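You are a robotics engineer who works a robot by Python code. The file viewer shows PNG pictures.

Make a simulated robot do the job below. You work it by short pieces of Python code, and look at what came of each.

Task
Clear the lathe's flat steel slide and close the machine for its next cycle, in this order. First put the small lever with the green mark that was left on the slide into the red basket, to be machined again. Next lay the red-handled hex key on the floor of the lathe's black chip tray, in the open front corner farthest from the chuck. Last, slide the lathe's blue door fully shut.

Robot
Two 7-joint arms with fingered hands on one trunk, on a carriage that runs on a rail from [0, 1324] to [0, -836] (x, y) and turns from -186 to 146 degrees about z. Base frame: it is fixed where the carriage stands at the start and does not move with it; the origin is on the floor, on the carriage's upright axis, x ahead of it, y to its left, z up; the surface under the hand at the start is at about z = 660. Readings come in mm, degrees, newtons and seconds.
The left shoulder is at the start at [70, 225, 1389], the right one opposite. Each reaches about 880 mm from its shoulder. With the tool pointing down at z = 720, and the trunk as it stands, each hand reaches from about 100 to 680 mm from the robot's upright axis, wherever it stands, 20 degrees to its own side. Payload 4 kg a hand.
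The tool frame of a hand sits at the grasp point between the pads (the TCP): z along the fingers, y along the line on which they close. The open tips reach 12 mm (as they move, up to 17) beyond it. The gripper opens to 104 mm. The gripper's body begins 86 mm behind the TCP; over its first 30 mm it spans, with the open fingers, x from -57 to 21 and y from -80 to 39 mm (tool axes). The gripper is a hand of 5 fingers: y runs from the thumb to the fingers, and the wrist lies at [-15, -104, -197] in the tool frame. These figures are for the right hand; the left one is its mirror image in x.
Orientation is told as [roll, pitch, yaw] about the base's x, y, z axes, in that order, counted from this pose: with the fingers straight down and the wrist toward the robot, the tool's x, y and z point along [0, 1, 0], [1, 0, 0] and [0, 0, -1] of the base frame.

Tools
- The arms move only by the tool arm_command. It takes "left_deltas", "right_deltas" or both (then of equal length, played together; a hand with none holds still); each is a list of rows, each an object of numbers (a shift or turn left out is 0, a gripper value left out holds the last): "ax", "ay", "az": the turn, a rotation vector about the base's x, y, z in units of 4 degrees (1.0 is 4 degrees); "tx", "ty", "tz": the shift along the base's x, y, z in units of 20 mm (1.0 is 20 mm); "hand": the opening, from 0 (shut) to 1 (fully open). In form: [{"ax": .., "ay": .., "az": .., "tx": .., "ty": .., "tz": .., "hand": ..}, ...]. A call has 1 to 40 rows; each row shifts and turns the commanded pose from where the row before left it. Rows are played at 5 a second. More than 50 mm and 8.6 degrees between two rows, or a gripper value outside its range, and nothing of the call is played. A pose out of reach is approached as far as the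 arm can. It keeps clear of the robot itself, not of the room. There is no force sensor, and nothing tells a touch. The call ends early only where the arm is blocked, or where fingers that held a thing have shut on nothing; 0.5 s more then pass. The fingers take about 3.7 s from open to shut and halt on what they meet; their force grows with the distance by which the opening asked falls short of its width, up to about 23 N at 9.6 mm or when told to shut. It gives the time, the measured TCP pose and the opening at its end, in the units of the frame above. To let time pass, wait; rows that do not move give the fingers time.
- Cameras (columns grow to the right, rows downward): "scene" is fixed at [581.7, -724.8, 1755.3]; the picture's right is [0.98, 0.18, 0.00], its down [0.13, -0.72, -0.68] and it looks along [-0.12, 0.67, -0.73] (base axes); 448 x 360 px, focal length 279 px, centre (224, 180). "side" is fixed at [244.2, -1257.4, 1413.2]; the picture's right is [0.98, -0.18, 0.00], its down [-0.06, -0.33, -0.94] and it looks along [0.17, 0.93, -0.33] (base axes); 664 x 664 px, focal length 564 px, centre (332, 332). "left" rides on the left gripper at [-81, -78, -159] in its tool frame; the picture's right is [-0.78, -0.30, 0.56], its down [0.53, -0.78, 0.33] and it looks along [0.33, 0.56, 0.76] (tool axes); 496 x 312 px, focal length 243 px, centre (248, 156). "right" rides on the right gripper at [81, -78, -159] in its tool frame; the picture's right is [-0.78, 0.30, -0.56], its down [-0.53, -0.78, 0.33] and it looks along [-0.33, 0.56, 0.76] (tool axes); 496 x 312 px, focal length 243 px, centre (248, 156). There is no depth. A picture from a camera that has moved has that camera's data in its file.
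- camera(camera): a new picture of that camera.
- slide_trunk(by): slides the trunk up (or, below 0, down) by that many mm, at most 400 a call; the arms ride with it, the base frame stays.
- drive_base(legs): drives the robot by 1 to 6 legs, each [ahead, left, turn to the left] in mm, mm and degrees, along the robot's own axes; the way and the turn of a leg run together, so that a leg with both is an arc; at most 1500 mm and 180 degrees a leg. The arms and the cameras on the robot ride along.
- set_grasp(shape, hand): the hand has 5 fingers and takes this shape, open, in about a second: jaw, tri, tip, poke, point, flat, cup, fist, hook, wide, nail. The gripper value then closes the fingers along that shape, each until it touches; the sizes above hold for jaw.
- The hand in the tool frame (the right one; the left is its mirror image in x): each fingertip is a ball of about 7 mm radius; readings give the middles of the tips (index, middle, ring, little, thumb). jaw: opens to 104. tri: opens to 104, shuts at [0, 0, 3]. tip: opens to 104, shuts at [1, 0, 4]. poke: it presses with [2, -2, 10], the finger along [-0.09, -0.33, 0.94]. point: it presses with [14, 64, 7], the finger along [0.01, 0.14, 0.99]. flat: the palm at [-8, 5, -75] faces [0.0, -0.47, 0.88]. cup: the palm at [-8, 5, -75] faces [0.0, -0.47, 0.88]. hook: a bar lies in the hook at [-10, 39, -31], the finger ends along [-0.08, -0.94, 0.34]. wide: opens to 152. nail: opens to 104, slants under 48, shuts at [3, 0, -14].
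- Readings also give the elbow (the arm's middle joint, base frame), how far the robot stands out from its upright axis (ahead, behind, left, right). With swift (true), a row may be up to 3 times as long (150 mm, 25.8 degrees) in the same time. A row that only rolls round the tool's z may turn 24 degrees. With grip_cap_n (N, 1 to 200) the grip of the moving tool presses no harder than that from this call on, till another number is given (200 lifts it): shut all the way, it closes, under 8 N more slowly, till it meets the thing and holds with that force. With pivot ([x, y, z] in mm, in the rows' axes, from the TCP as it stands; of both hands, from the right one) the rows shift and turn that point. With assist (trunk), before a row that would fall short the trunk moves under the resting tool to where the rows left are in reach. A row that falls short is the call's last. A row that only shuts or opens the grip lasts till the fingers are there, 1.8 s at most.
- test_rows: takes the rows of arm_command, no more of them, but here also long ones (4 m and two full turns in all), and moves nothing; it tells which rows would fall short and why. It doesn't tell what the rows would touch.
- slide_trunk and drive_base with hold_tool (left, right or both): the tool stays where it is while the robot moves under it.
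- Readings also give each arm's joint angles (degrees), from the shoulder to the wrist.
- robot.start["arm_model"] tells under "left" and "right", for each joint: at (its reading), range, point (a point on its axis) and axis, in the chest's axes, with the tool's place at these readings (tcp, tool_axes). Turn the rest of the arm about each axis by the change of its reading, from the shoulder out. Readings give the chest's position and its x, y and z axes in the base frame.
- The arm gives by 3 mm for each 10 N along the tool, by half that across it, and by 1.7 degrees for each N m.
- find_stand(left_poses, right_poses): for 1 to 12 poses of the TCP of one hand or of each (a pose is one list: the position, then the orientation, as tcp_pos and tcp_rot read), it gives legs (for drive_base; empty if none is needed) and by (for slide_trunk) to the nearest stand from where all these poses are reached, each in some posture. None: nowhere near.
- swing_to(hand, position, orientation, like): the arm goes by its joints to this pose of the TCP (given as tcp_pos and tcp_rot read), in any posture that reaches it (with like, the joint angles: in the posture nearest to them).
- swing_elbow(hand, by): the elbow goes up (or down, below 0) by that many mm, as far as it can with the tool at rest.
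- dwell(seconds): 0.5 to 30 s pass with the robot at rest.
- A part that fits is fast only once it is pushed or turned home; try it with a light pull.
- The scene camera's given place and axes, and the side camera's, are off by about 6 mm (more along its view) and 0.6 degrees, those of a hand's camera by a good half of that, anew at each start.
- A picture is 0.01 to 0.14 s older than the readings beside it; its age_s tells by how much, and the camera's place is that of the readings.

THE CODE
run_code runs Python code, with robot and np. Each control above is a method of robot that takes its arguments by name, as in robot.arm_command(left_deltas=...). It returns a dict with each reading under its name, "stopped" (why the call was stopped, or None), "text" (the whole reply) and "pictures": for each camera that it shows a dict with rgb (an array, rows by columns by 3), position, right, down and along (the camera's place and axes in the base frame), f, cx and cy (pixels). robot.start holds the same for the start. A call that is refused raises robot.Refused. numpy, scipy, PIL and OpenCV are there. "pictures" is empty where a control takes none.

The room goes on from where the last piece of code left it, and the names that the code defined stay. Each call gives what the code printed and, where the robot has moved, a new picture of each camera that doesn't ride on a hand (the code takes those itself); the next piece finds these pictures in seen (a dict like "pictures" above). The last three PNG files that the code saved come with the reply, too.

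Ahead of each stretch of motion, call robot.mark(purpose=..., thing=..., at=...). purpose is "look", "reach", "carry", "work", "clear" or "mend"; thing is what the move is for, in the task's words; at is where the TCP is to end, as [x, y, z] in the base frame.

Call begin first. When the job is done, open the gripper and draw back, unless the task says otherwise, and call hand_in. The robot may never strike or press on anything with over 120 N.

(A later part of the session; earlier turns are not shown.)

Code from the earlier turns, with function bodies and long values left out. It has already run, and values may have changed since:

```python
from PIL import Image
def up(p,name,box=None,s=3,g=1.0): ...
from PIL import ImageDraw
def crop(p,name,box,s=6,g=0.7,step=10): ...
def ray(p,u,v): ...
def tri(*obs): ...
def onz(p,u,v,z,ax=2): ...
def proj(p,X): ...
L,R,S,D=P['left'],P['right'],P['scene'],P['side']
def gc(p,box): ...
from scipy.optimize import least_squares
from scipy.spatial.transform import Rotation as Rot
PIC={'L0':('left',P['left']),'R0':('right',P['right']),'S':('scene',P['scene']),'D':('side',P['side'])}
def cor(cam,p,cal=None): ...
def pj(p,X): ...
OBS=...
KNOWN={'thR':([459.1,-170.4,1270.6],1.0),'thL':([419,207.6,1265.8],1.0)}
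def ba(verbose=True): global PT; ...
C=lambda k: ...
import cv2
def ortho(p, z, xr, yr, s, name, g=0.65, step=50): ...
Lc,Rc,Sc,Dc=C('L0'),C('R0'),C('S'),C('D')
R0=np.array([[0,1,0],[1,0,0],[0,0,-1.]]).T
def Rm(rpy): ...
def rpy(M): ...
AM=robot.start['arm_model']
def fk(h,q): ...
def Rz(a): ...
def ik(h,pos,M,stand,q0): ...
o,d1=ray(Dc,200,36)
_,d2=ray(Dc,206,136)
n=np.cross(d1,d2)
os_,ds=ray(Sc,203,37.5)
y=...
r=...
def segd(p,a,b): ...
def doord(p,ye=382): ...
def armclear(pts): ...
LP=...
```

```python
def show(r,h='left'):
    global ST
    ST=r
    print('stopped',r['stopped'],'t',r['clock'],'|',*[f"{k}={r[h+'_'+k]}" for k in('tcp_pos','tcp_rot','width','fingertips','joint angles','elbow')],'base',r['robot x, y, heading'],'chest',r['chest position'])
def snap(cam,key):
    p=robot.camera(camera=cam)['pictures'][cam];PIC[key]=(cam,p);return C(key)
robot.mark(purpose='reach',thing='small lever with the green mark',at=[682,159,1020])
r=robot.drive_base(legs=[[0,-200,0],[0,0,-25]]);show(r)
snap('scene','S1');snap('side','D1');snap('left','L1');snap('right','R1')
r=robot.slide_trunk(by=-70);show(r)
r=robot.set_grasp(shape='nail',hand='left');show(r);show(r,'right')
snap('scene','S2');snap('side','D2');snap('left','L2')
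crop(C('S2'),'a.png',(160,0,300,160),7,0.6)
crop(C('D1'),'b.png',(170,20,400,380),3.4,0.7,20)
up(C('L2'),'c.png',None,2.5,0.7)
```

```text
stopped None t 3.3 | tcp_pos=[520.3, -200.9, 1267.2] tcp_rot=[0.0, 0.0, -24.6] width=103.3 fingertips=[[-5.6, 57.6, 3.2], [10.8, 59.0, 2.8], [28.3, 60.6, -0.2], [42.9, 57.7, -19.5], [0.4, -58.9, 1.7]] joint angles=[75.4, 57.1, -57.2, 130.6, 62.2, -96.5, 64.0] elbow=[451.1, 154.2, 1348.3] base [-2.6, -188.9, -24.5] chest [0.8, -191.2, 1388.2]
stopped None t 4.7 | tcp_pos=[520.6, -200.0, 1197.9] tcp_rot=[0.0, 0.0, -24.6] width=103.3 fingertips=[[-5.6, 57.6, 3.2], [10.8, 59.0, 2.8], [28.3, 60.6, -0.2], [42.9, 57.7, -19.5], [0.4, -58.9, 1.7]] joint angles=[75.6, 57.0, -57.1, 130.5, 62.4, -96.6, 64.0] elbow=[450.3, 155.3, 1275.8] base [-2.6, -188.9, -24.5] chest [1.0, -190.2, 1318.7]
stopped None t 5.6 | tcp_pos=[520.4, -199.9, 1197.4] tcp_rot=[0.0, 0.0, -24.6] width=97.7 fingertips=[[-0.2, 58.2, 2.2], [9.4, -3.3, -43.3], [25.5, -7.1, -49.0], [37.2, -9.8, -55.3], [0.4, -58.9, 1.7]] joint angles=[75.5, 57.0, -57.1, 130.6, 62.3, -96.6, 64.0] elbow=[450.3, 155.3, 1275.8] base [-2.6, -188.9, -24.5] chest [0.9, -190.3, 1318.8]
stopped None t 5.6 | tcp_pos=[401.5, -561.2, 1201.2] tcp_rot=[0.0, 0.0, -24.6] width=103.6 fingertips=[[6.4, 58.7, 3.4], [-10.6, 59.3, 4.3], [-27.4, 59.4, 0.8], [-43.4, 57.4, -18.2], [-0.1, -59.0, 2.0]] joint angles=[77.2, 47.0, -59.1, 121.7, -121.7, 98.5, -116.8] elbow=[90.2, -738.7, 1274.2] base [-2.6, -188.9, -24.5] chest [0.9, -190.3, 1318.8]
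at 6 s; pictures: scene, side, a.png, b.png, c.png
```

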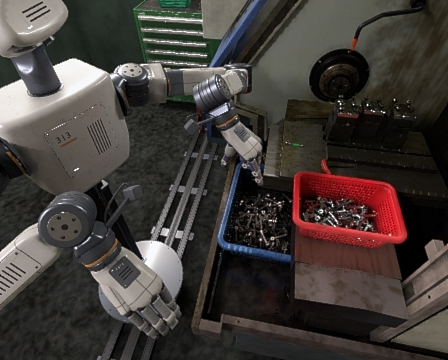

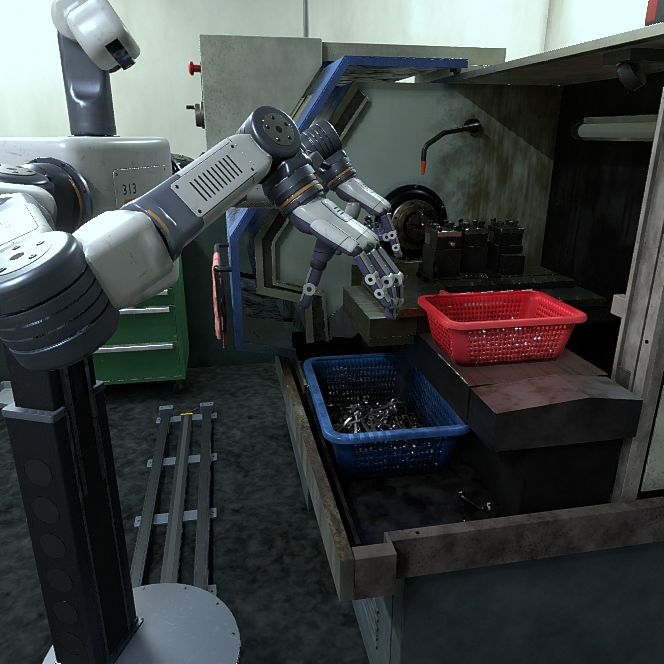

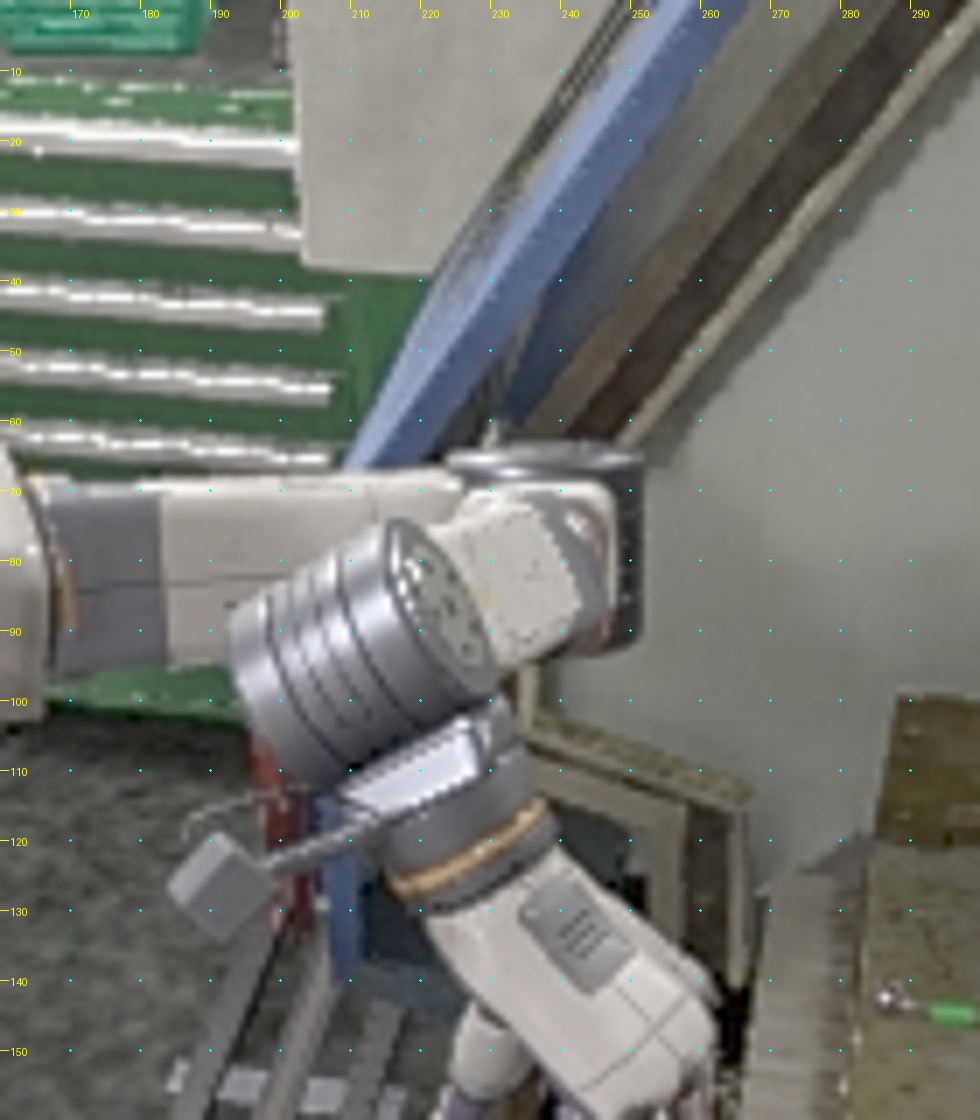

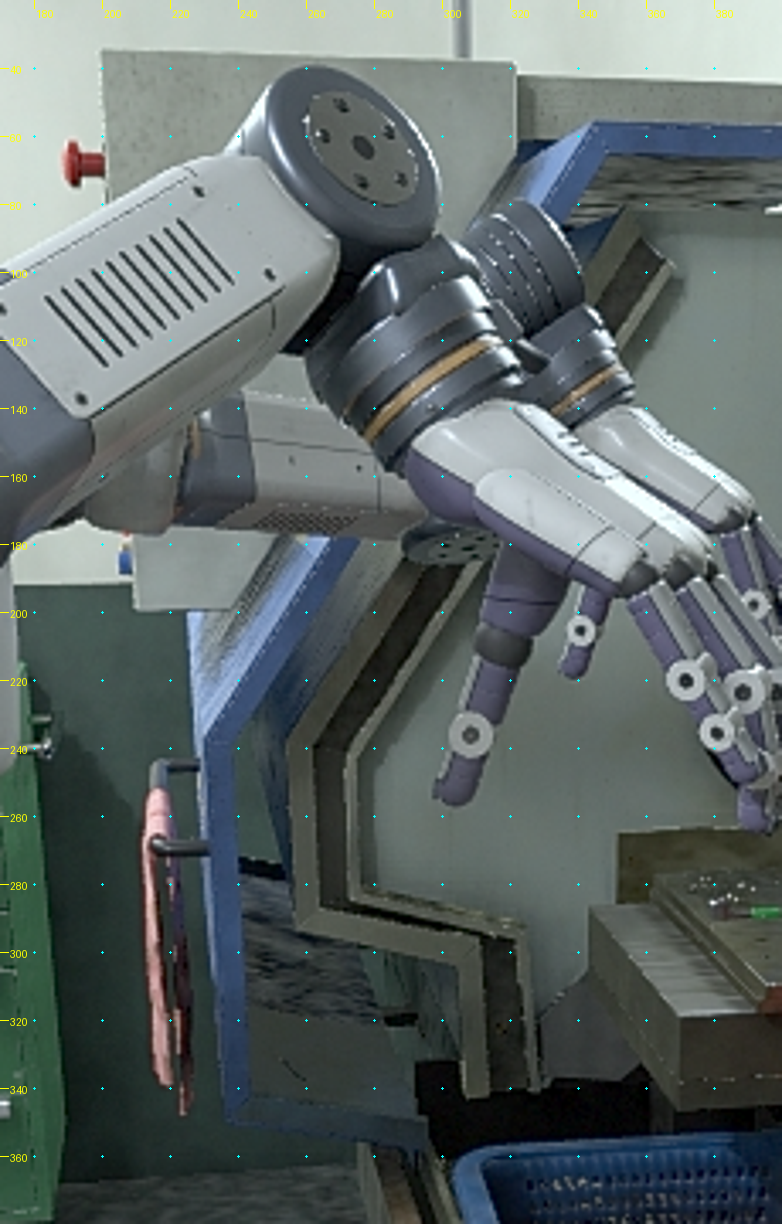

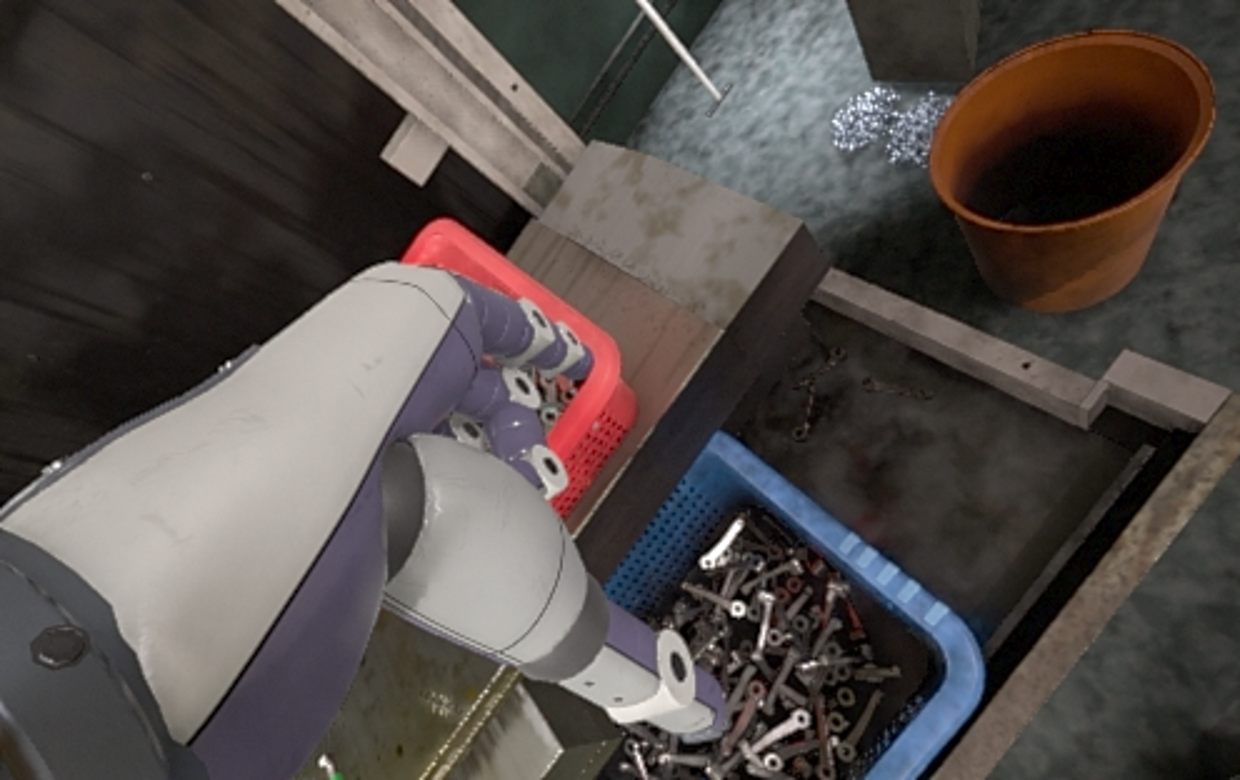

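```python
from scipy.interpolate import PchipInterpolator
def mkrows(p0,M0,wps,vs=36.,va=6.5,hand=None,ease=True):
    # wps: list of (pos, rpy or matrix); smooth path through them
    ps=[np.array(p0,float)]+[np.array(w[0],float) for w in wps]
    Ms=[M0]+[(w[1] if np.ndim(w[1])==2 else Rm(w[1])) for w in wps]
    rv=[Rot.from_matrix(M@M0.T).as_rotvec() for M in Ms]
    s=[0]
    for i in range(1,len(ps)):
        s.append(s[-1]+max(np.linalg.norm(ps[i]-ps[i-1])/vs,np.degrees(Rot.from_matrix(Ms[i]@Ms[i-1].T).magnitude())/va,1e-3))
    f=PchipInterpolator(s,np.c_[ps,rv])
    n=int(np.ceil(s[-1]))
    w=np.ones(n) if (not ease or n<2) else np.r_[.4,.75,np.ones(max(n-2,0)),.7,.35]
    t=np.r_[0,np.cumsum(w)]/w.sum()*s[-1];X=f(t);rows=[]
    for i in range(1,len(t)):
        d=(X[i,:3]-X[i-1,:3])/20;a=np.degrees((Rot.from_rotvec(X[i,3:])*Rot.from_rotvec(X[i-1,3:]).inv()).as_rotvec())/4
        rows.append(dict(zip(('tx','ty','tz','ax','ay','az'),map(float,np.r_[d,a]))))
    if hand is not None: rows[0]['hand']=float(hand)
    return rows
def plan(wps,h='left',**k): return mkrows(ST[h+'_tcp_pos'],Rm(ST[h+'_tcp_rot']),wps,**k)
def test(rows,h='left'):
    r=robot.test_rows(**{h+'_deltas':rows});print(len(rows),'rows:',r['text']);return r
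def go(rows,h='left',**k):
    r=robot.arm_command(**{h+'_deltas':rows},**k);show(r,h);return r
rows=plan([([640,90,1130],[0,0,-78]),([681,159,1075],[0,0,-94])],hand=0.24)
r=test(rows);print({k:v for k,v in r.items() if k!='pictures'})
```

```text
14 rows: every row is in reach
left fingertips at the last pose, as now bent (base frame): [[677.0, 100.0, 1073.0], [691.0, 162.0, 1122.0], [707.0, 163.0, 1130.0], [719.0, 164.0, 1137.0], [686.0, 218.0, 1073.0]]
{'stopped': None, 'text': 'every row is in reach\nleft fingertips at the last pose, as now bent (base frame): [[677.0, 100.0, 1073.0], [691.0, 162.0, 1122.0], [707.0, 163.0, 1130.0], [719.0, 164.0, 1137.0], [686.0, 218.0, 1073.0]]', 'every row is in reach': '', 'left fingertips at the last pose, as now bent (base frame)': [[677.0, 100.0, 1073.0], [691.0, 162.0, 1122.0], [707.0, 163.0, 1130.0], [719.0, 164.0, 1137.0], [686.0, 218.0, 1073.0]]}
at 8 s; pictures: scene, side
```

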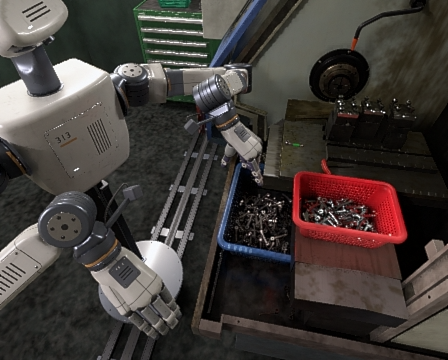

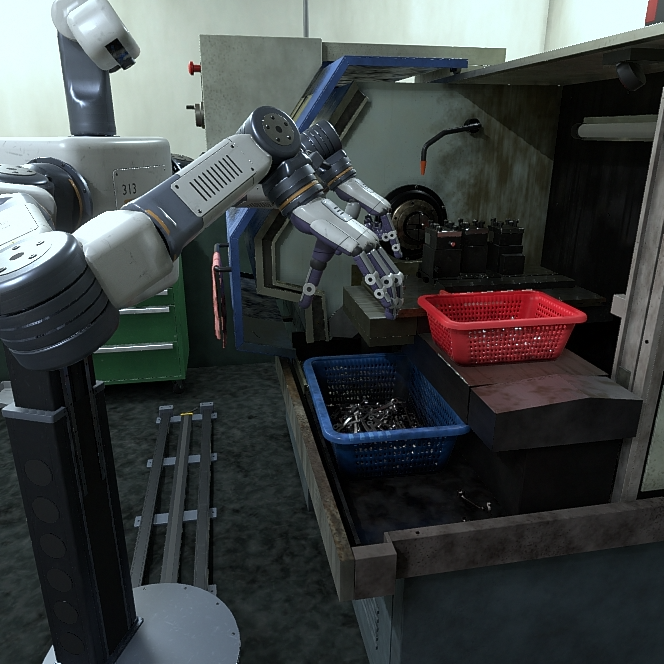

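```python
robot.mark(purpose='reach',thing='small lever with the green mark',at=[681,159,1018])
rows=plan([([640,90,1125],[0,0,-78]),([681,159,1060],[0,0,-94])],hand=0.24)
r=go(rows)
snap('scene','S3');snap('side','D3');snap('left','L3')
up(C('L3'),'a.png',None,2.5,0.7)
crop(C('L3'),'b.png',(200,130,380,300),6,0.7)
crop(C('S3'),'c.png',(170,40,330,180),7,0.6)
```

```text
stopped None t 11.2 | tcp_pos=[680.9, 156.7, 1060.7] tcp_rot=[-0.1, 0.0, -93.8] width=25.1 fingertips=[[-1.6, 19.9, -14.5], [8.8, -3.7, -46.2], [25.0, -7.5, -54.4], [35.9, -8.2, -61.9], [-3.7, -20.9, -15.0]] joint angles=[61.2, 73.9, -59.2, 50.6, 119.1, -90.7, -95.1] elbow=[385.5, 235.0, 1278.0] base [-2.6, -188.9, -24.5] chest [-0.2, -190.6, 1320.0]
at 11 s; pictures: scene, side, a.png, b.png, c.png
```

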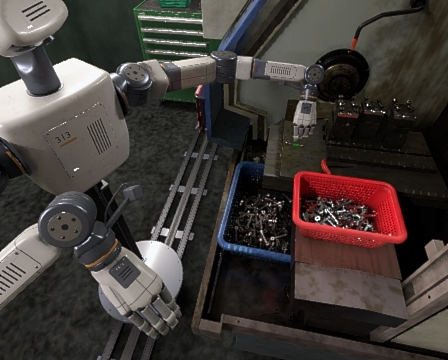

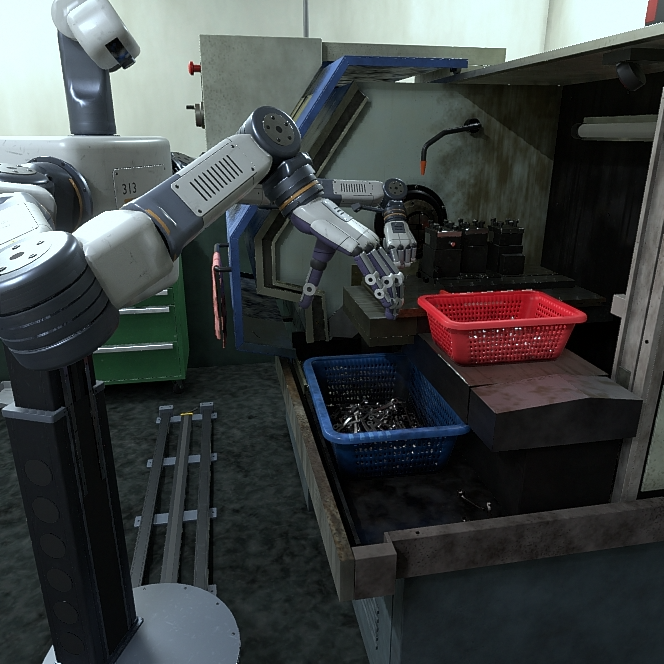

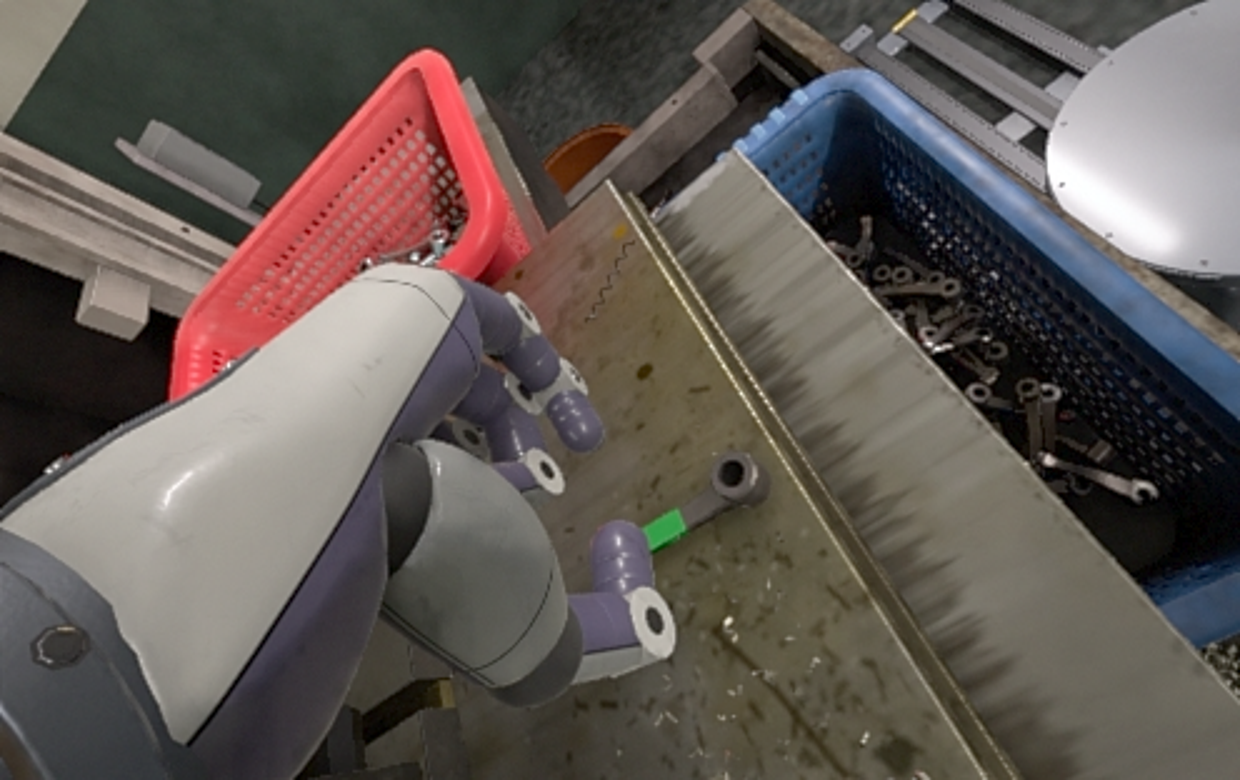

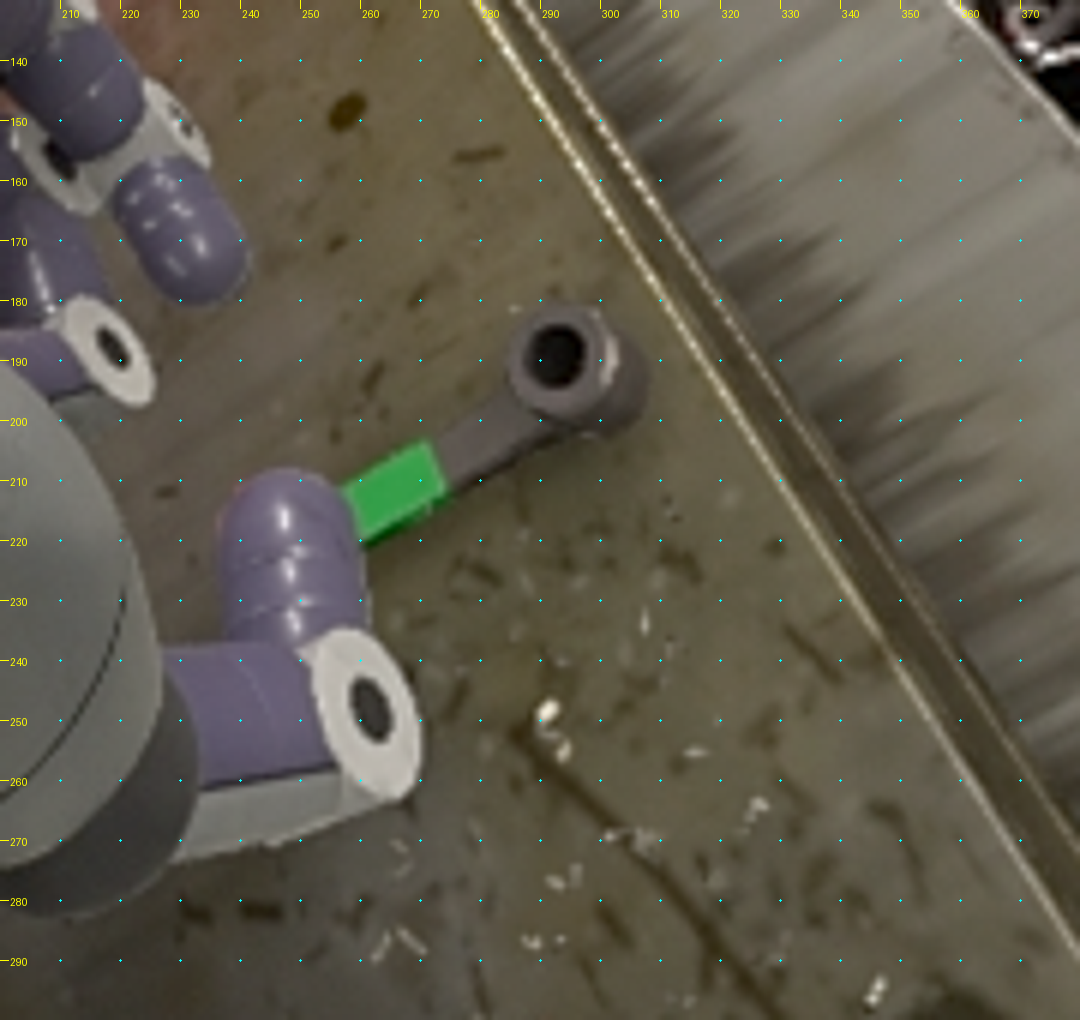

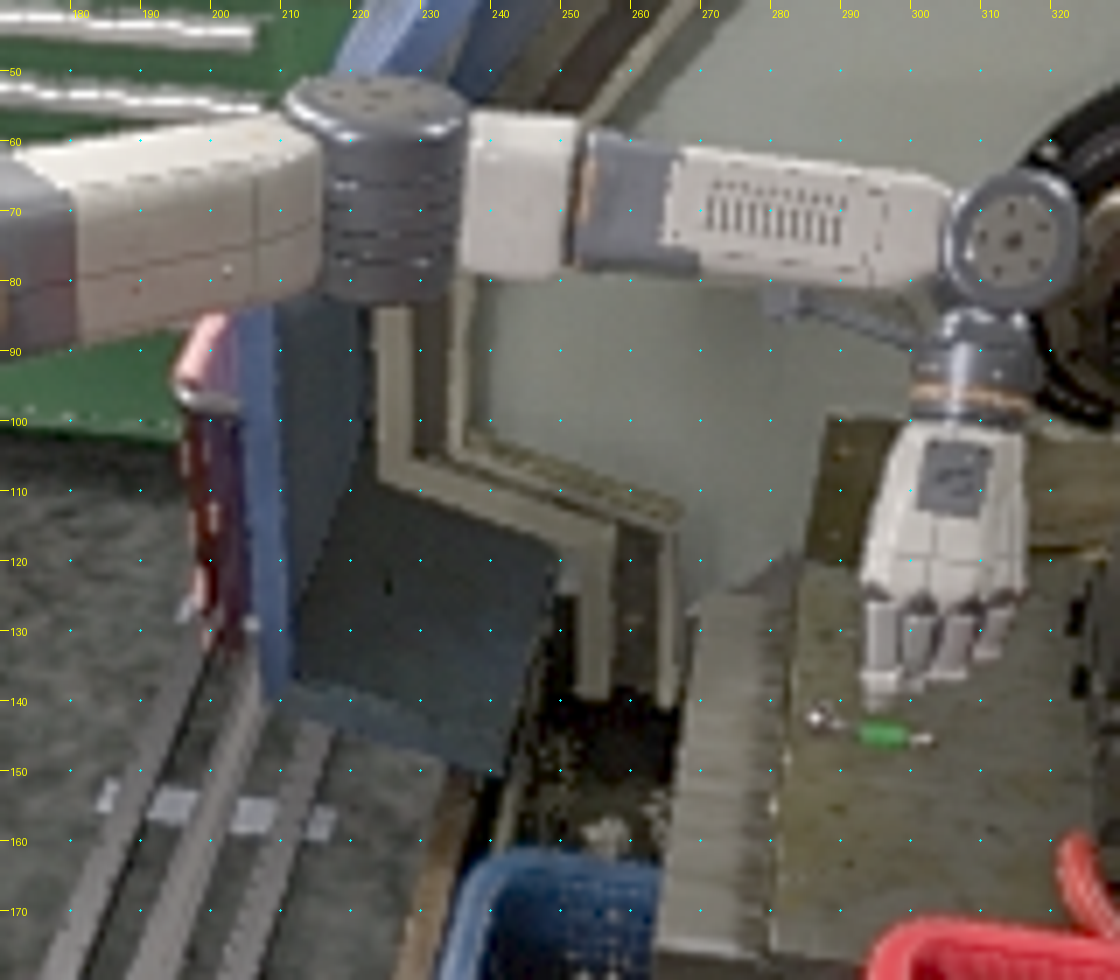

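```python
def tips(r,h='left'): return np.array(r[h+'_fingertips'])@Rm(r[h+'_tcp_rot']).T+r[h+'_tcp_pos']
T=tips(ST);print(T)
for n in['spot','spot2','yellow','corner','corner2','hole','cover']: print(n,proj(C('L3'),PT[n]),proj(C('L2'),PT[n]))
print(proj(C('L3'),T[0]),proj(C('L3'),T[4]))
crop(C('L3'),'a.png',(170,10,330,130),7,0.7)
crop(C('L2'),'b.png',(280,70,496,270),5.5,0.6)
```

```text
[[ 678.01  136.95 1075.2 ]
 [ 690.01  159.8  1106.88]
 [ 706.44  162.52 1115.06]
 [ 717.37  162.5  1122.54]
 [ 678.62  177.8  1075.71]]
spot [261.2 147.8] [161.5 300. ]
spot2 [210.4 109.4] [184.  241.5]
yellow [251.1  91.4] [189.9 277.5]
corner [245.3  72.3] [203.9 263.9]
corner2 [296.3  59.6] [226.1 298.3]
hole [271.4  41.7] [410.  145.8]
cover [189.9  32.2] [320.6  88.6]
[236.5 170.7] [254.8 217. ]
at 11 s; pictures: a.png, b.png
```

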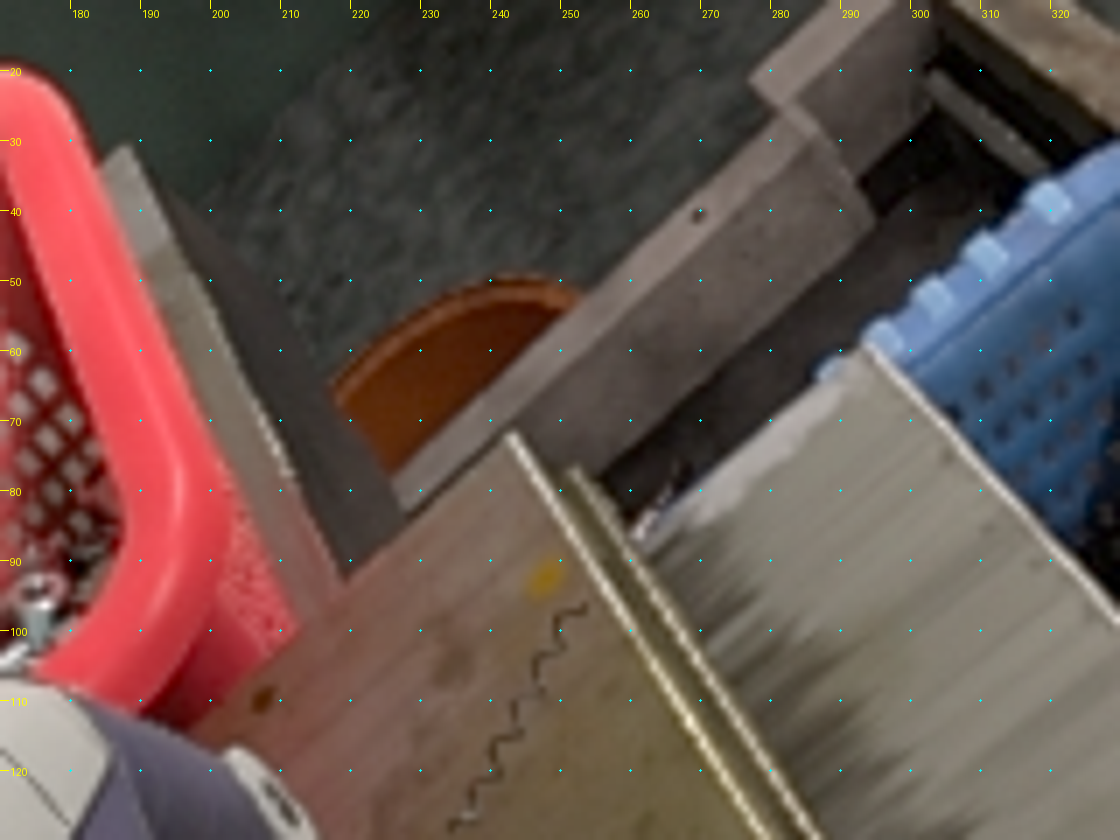

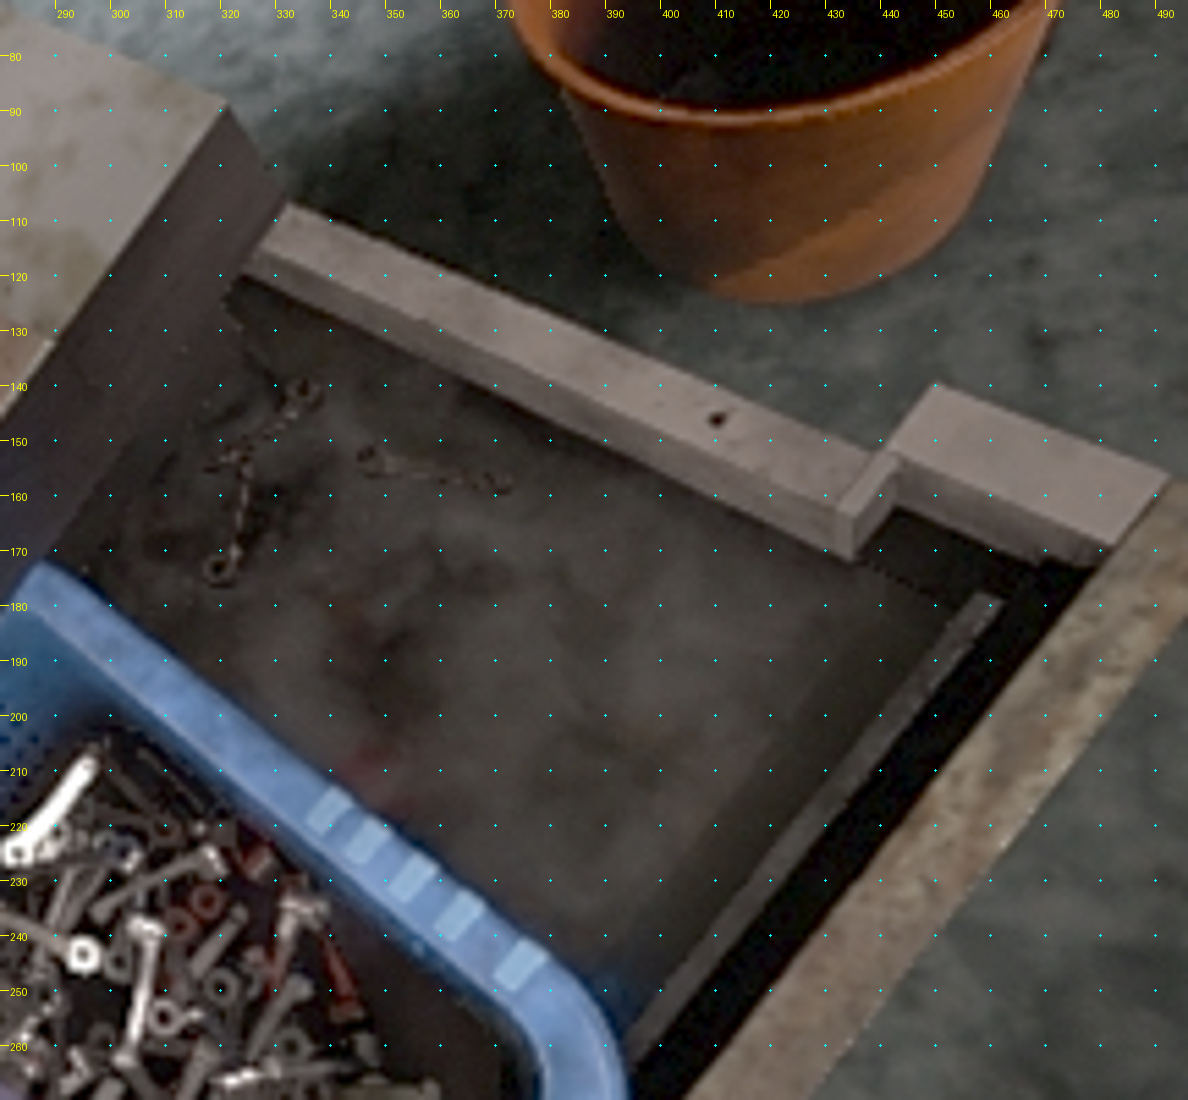

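```python
def add(k,**d):
    for n,uv in d.items(): OBS.setdefault(n,{})[k]=uv
add('L3',spot=(257.8,148.5),spot2=(207.5,109.7),yellow=(247.8,92.6),corner=(242.8,71.6),corner2=(293.5,59.3),hole=(269.7,40.6),cover=(188.3,30.7),stripe=(319.8,38.5),wallc=(287,28.3),wallb=(294.8,41.5),lring=(292.8,189.2),ti3=(232.3,172.5),tt3=(247.8,219.3))
add('L2',hole=(410.3,146),cover=(321.3,88.3),wallc=(434.7,163.3),wallb=(435,172),blk=(482,169),blk2=(450,139.6),railend=(460.8,178.7),ring1=(347,153),ring2=(335.3,141.3),ring3=(319.8,173.3),stripe=(374.5,245))
add('L0',lring=(310.3,128.3))
KNOWN['ti3']=(T[0],0.8);KNOWN['tt3']=(T[4],0.8)
del OBS['corner2']['L0']
ba()
ortho(C('L3'),PT['green'][2],(630,740),(110,210),9,'a.png',step=10)
Sc,Dc=C('S'),C('D')
print('near post',tri((Sc,196.3,95.7),(Dc,216,268.5)),tri((Sc,204,98),(Dc,231.5,269.5)),'panel',tri((Sc,202.8,37.7),(Dc,209.7,199.3)))
```

```text
left [3.15 2.64 2.27 0.13 0.23 0.34]
right [ 1.37  1.09  0.97 -0.38  0.28  0.26]
scene [ 0.43  0.76  2.83 -0.76 -1.03 -0.14]
side [-0.73 -0.34 -2.81  0.21  0.32  0.  ]
green [ 691.3  155.4 1023.7] {'L0': 0.3, 'R0': 0.2, 'S': 0.1, 'D': 0.1}
spot [ 668.2   91.6 1020. ] {'L0': 0.4, 'R0': 0.1, 'L3': 0.2}
spot2 [ 705.1  -10.4 1020. ] {'L0': 0.1, 'R0': 0.1, 'L3': 0.1}
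spot3 [ 751.3   90.4 1020. ] {'L0': 0.1, 'R0': 0.0, 'S': 0.4}
yellow [ 646.6   16.5 1020. ] {'L0': 0.3, 'R0': 0.2, 'L3': 0.2}
corner [ 639.   -19.4 1020.1] {'L0': 0.3, 'R0': 0.5, 'D': 0.3, 'S': 0.1, 'L3': 0.4}
corner2 [581.   -3.2 993.8] {'R0': 0.1, 'D': 0.4, 'S': 0.6, 'L3': 0.3}
corner3 [580.9 308.8 994.3] {'L0': 0.0, 'D': 0.0}
keytip [ 899.9   69.5 1022.5] {'L0': 0.3, 'R0': 0.2}
cover [ 714.2 -408.4  933.3] {'S': 0.4, 'D': 0.2, 'R0': 0.4, 'L3': 0.1, 'L2': 0.5}
cover2 [ 712.5 -296.2  935.8] {'S': 0.1, 'D': 0.2, 'R0': 0.2}
hole [ 564.5 -440.7  718.3] {'S': 0.1, 'D': 0.1, 'L3': 0.2, 'L2': 0.2}
wallc [ 504.2 -427.4  717.9] {'S': 0.3, 'D': 0.2, 'L3': 0.2, 'L2': 0.3}
blk [ 435.4 -455.9  718.7] {'S': 0.5, 'D': 0.3, 'L2': 0.1}
blk2 [ 509.3 -488.   717.5] {'S': 0.2, 'D': 0.1, 'L2': 0.0}
railend [ 454.  -427.6  696.1] {'S': 0.3, 'R0': 0.3, 'L2': 0.4}
ring1 [ 695.6 -364.4  666.8] {'S': 0.7, 'R0': 0.3, 'D': 0.5, 'L2': 0.5}
ring2 [ 747.4 -378.5  669.3] {'S': 0.0, 'R0': 0.4, 'L2': 0.3}
ring3 [ 725.8 -272.8  666.4] {'S': 0.4, 'R0': 0.8, 'D': 0.2, 'L2': 0.5}
stripe [ 489.2 -210.4  800.3] {'S': 0.3, 'D': 0.1, 'R0': 0.3, 'L3': 0.2, 'L2': 0.5}
doorc [261.7 376.  793.7] {'S': 0.1, 'D': 0.0}
doorin [448.3 399.6 775.2] {'S': 1.2, 'D': 0.1, 'L0': 0.3}
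plate [ 646.8  487.  1018.3] {'S': 0.2, 'D': 0.1}
thR [ 459.7 -170.5 1270.5] {'S': 0.1, 'D': 0.2}
thL [ 418.9  207.4 1265.4] {'S': 0.4}
wallb [ 502.5 -426.4  660.1] {'L3': 0.8, 'L2': 0.4}
lring [ 653.5  157.3 1033.2] {'L3': 0.1, 'L0': 0.2}
ti3 [ 678.   136.9 1075.2] {'L3': 0.0}
tt3 [ 679.5  176.9 1076.6] {'L3': 0.4}
near post (array([ 218.1,  404.9, 1042.3]), [0.4, 0.4]) (array([ 260.9,  389.9, 1042.2]), [2.5, 2.5]) panel (array([ 208.8,  621.2, 1220.1]), [1.6, 1.6])
at 11 s; pictures: a.png
```

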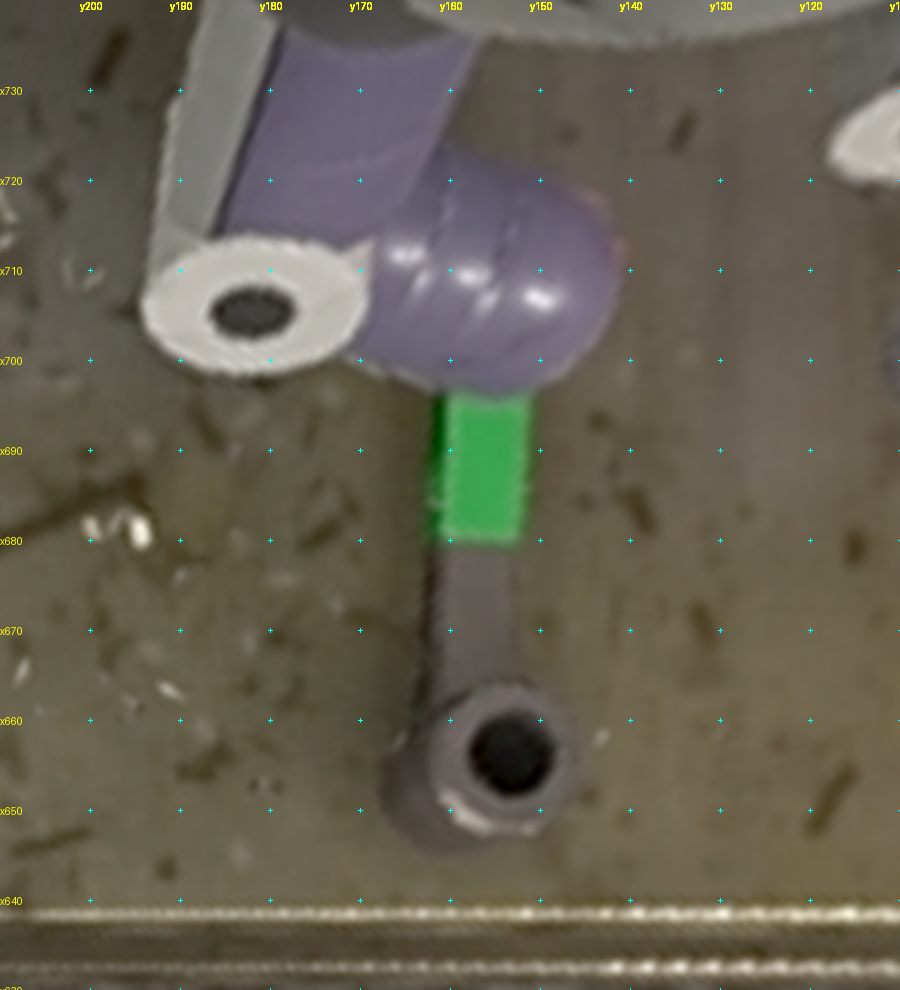

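```python
rows=plan([([680.7,156.3,1012.2],[0,0,-93.6])],vs=14)
r=go(rows);print(tips(r)[[0,4]])
snap('left','L4')
r=go([{'hand':0.0},{},{}],grip_cap_n=5);print(tips(r)[[0,4]])
snap('left','L5')
crop(C('L4'),'a.png',(190,130,330,270),6,0.7)
crop(C('L5'),'b.png',(190,130,330,270),6,0.7)
```

```text
stopped None t 12.9 | tcp_pos=[683.1, 157.5, 1011.8] tcp_rot=[0.0, 0.0, -93.7] width=25.7 fingertips=[[-1.6, 18.7, -14.5], [8.8, -3.7, -46.2], [25.0, -7.5, -54.4], [35.9, -8.2, -61.9], [-1.9, -21.4, -15.1]] joint angles=[56.1, 71.1, -59.0, 46.2, 120.3, -87.2, -100.0] elbow=[389.7, 225.2, 1257.4] base [-2.6, -188.9, -24.5] chest [-0.8, -189.9, 1319.1]
[[ 680.3   138.94 1026.3 ]
 [ 682.58  178.98 1026.9 ]]
stopped None t 15.0 | tcp_pos=[682.9, 157.1, 1011.9] tcp_rot=[0.0, -0.1, -93.7] width=6.6 fingertips=[[-3.8, 8.8, -13.5], [9.4, -4.4, -54.8], [24.2, -6.7, -62.1], [36.0, -7.9, -66.5], [-3.9, -11.5, -16.9]] joint angles=[56.1, 71.1, -59.0, 46.3, 120.3, -87.3, -100.0] elbow=[389.8, 227.6, 1257.5] base [-2.6, -188.9, -24.5] chest [-0.9, -189.8, 1319.0]
[[ 678.54  148.59 1025.42]
 [ 679.75  168.86 1028.78]]
at 15 s; pictures: scene, side, a.png, b.png
```

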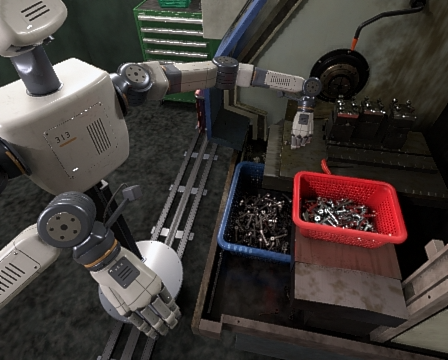

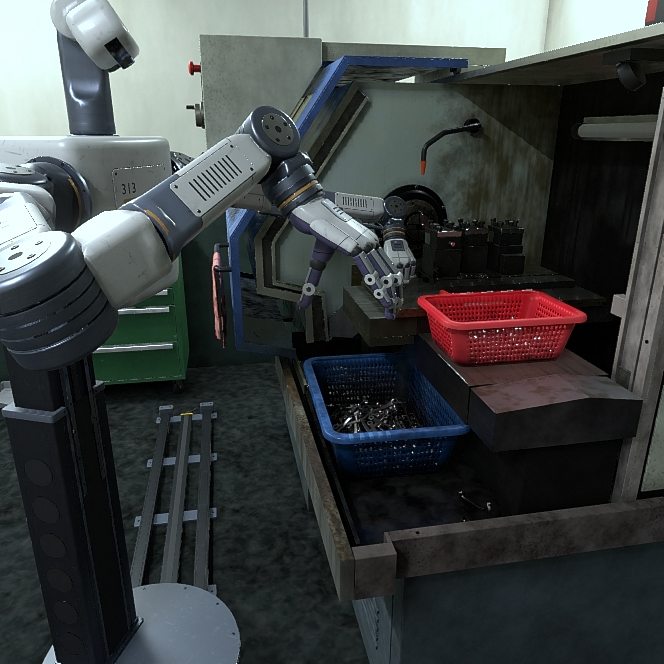

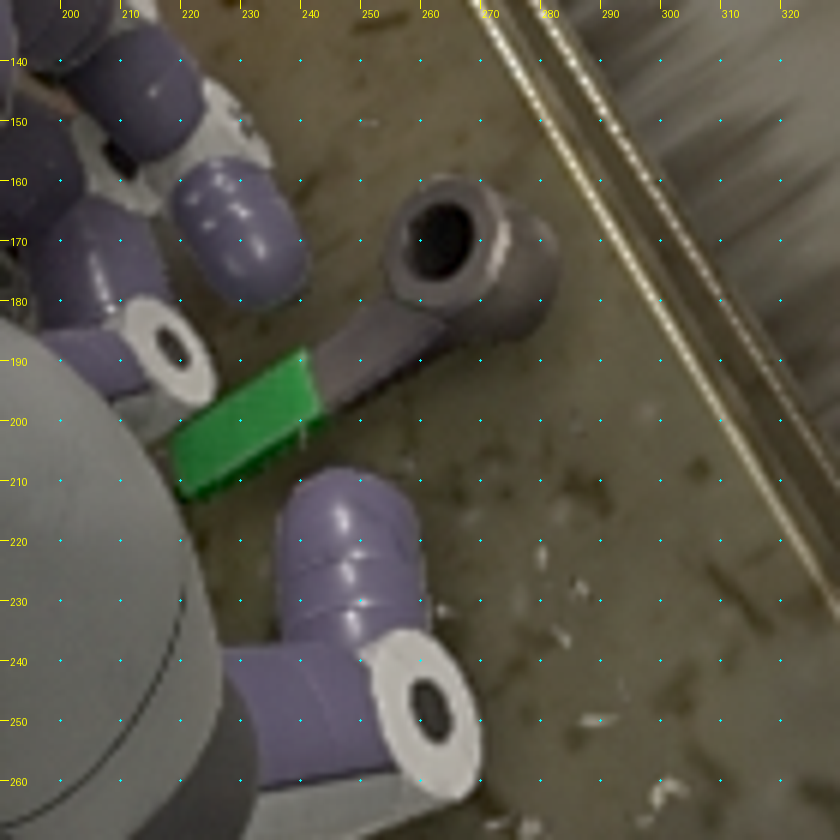

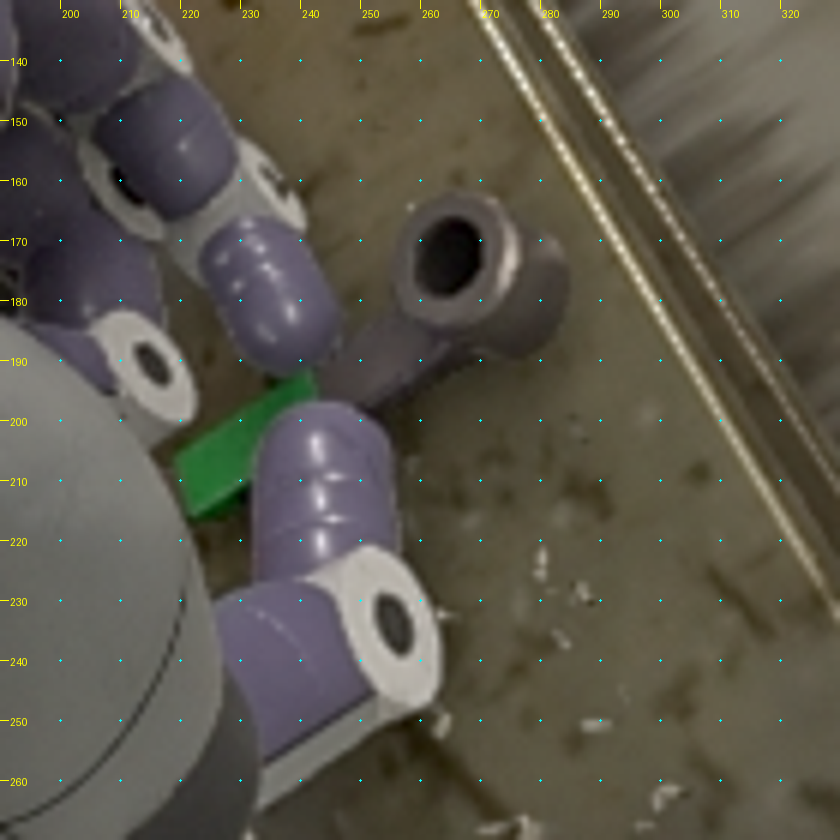

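```python
robot.mark(purpose='carry',thing='small lever with the green mark',at=[790,-115,1005])
r=go([{'tz':0.25},{'tz':0.4},{'tz':0.4},{'tz':0.4}]);print(tips(r)[[0,4]])
snap('left','L6')
crop(C('L6'),'a.png',(190,130,330,270),6,0.7)
```

```text
stopped None t 16.2 | tcp_pos=[683.3, 158.7, 1039.9] tcp_rot=[-0.1, 0.1, -93.7] width=4.2 fingertips=[[-4.5, 7.2, -14.0], [8.5, -2.5, -56.7], [25.7, -5.9, -64.5], [36.8, -5.6, -68.3], [-2.8, -11.4, -15.6]] joint angles=[58.6, 72.5, -57.9, 48.3, 118.7, -89.7, -97.1] elbow=[387.1, 229.5, 1266.4] base [-2.6, -188.9, -24.5] chest [1.6, -189.3, 1319.3]
[[ 678.37  151.78 1053.9 ]
 [ 681.27  170.23 1055.52]]
at 16 s; pictures: scene, side, a.png
```

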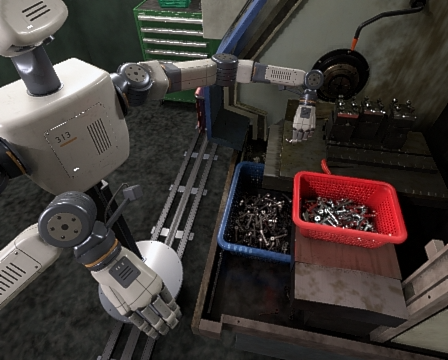

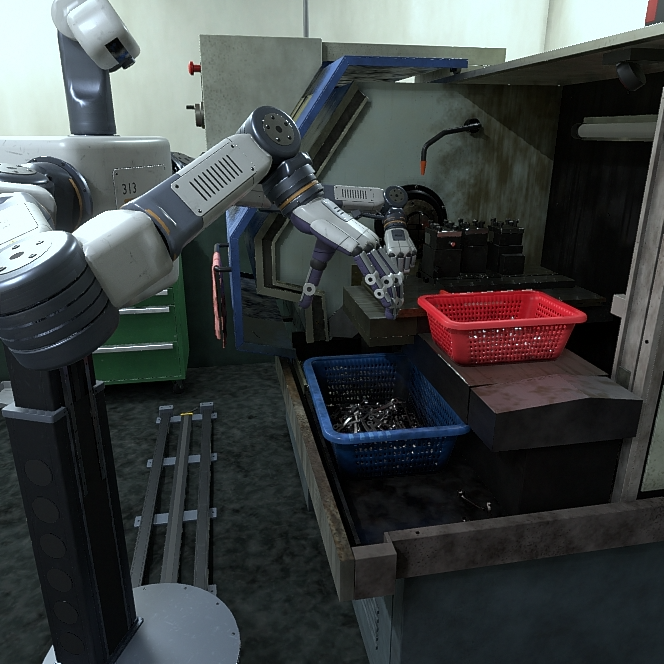

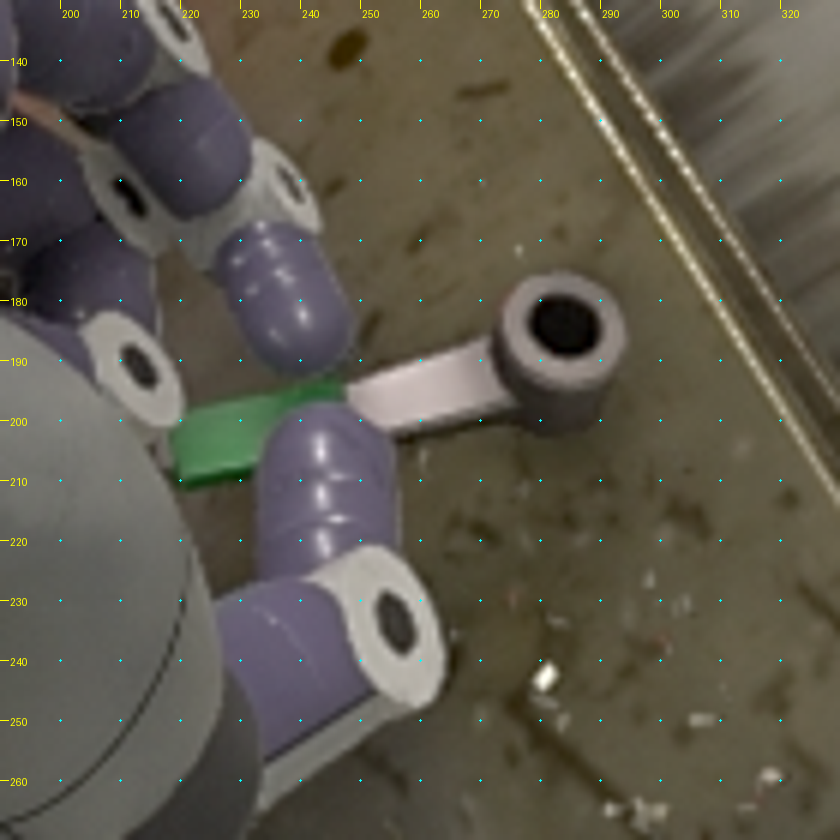

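```python
r=robot.camera(camera='left');PIC['L7']=('left',r['pictures']['left']);print(r['text'])
snap('scene','S7')
crop(C('L7'),'a.png',(190,130,330,270),6,0.7)
crop(C('S7'),'b.png',(270,110,330,170),12,0.7)
rows=plan([([725,65,1078],[0,0,-72]),([775,-65,1078],[0,0,-45]),([800,-122,1040],[0,0,-35]),([802,-125,1000],[0,0,-35])],vs=24,va=5)
test(rows)
```

```text
taken
18 rows: every row is in reach
left fingertips at the last pose, as now bent (base frame): [[804.0, -135.0, 1014.0], [803.0, -117.0, 1058.0], [809.0, -102.0, 1065.0], [816.0, -92.0, 1070.0], [789.0, -122.0, 1016.0]]
at 16 s; pictures: scene, side, a.png, b.png
```

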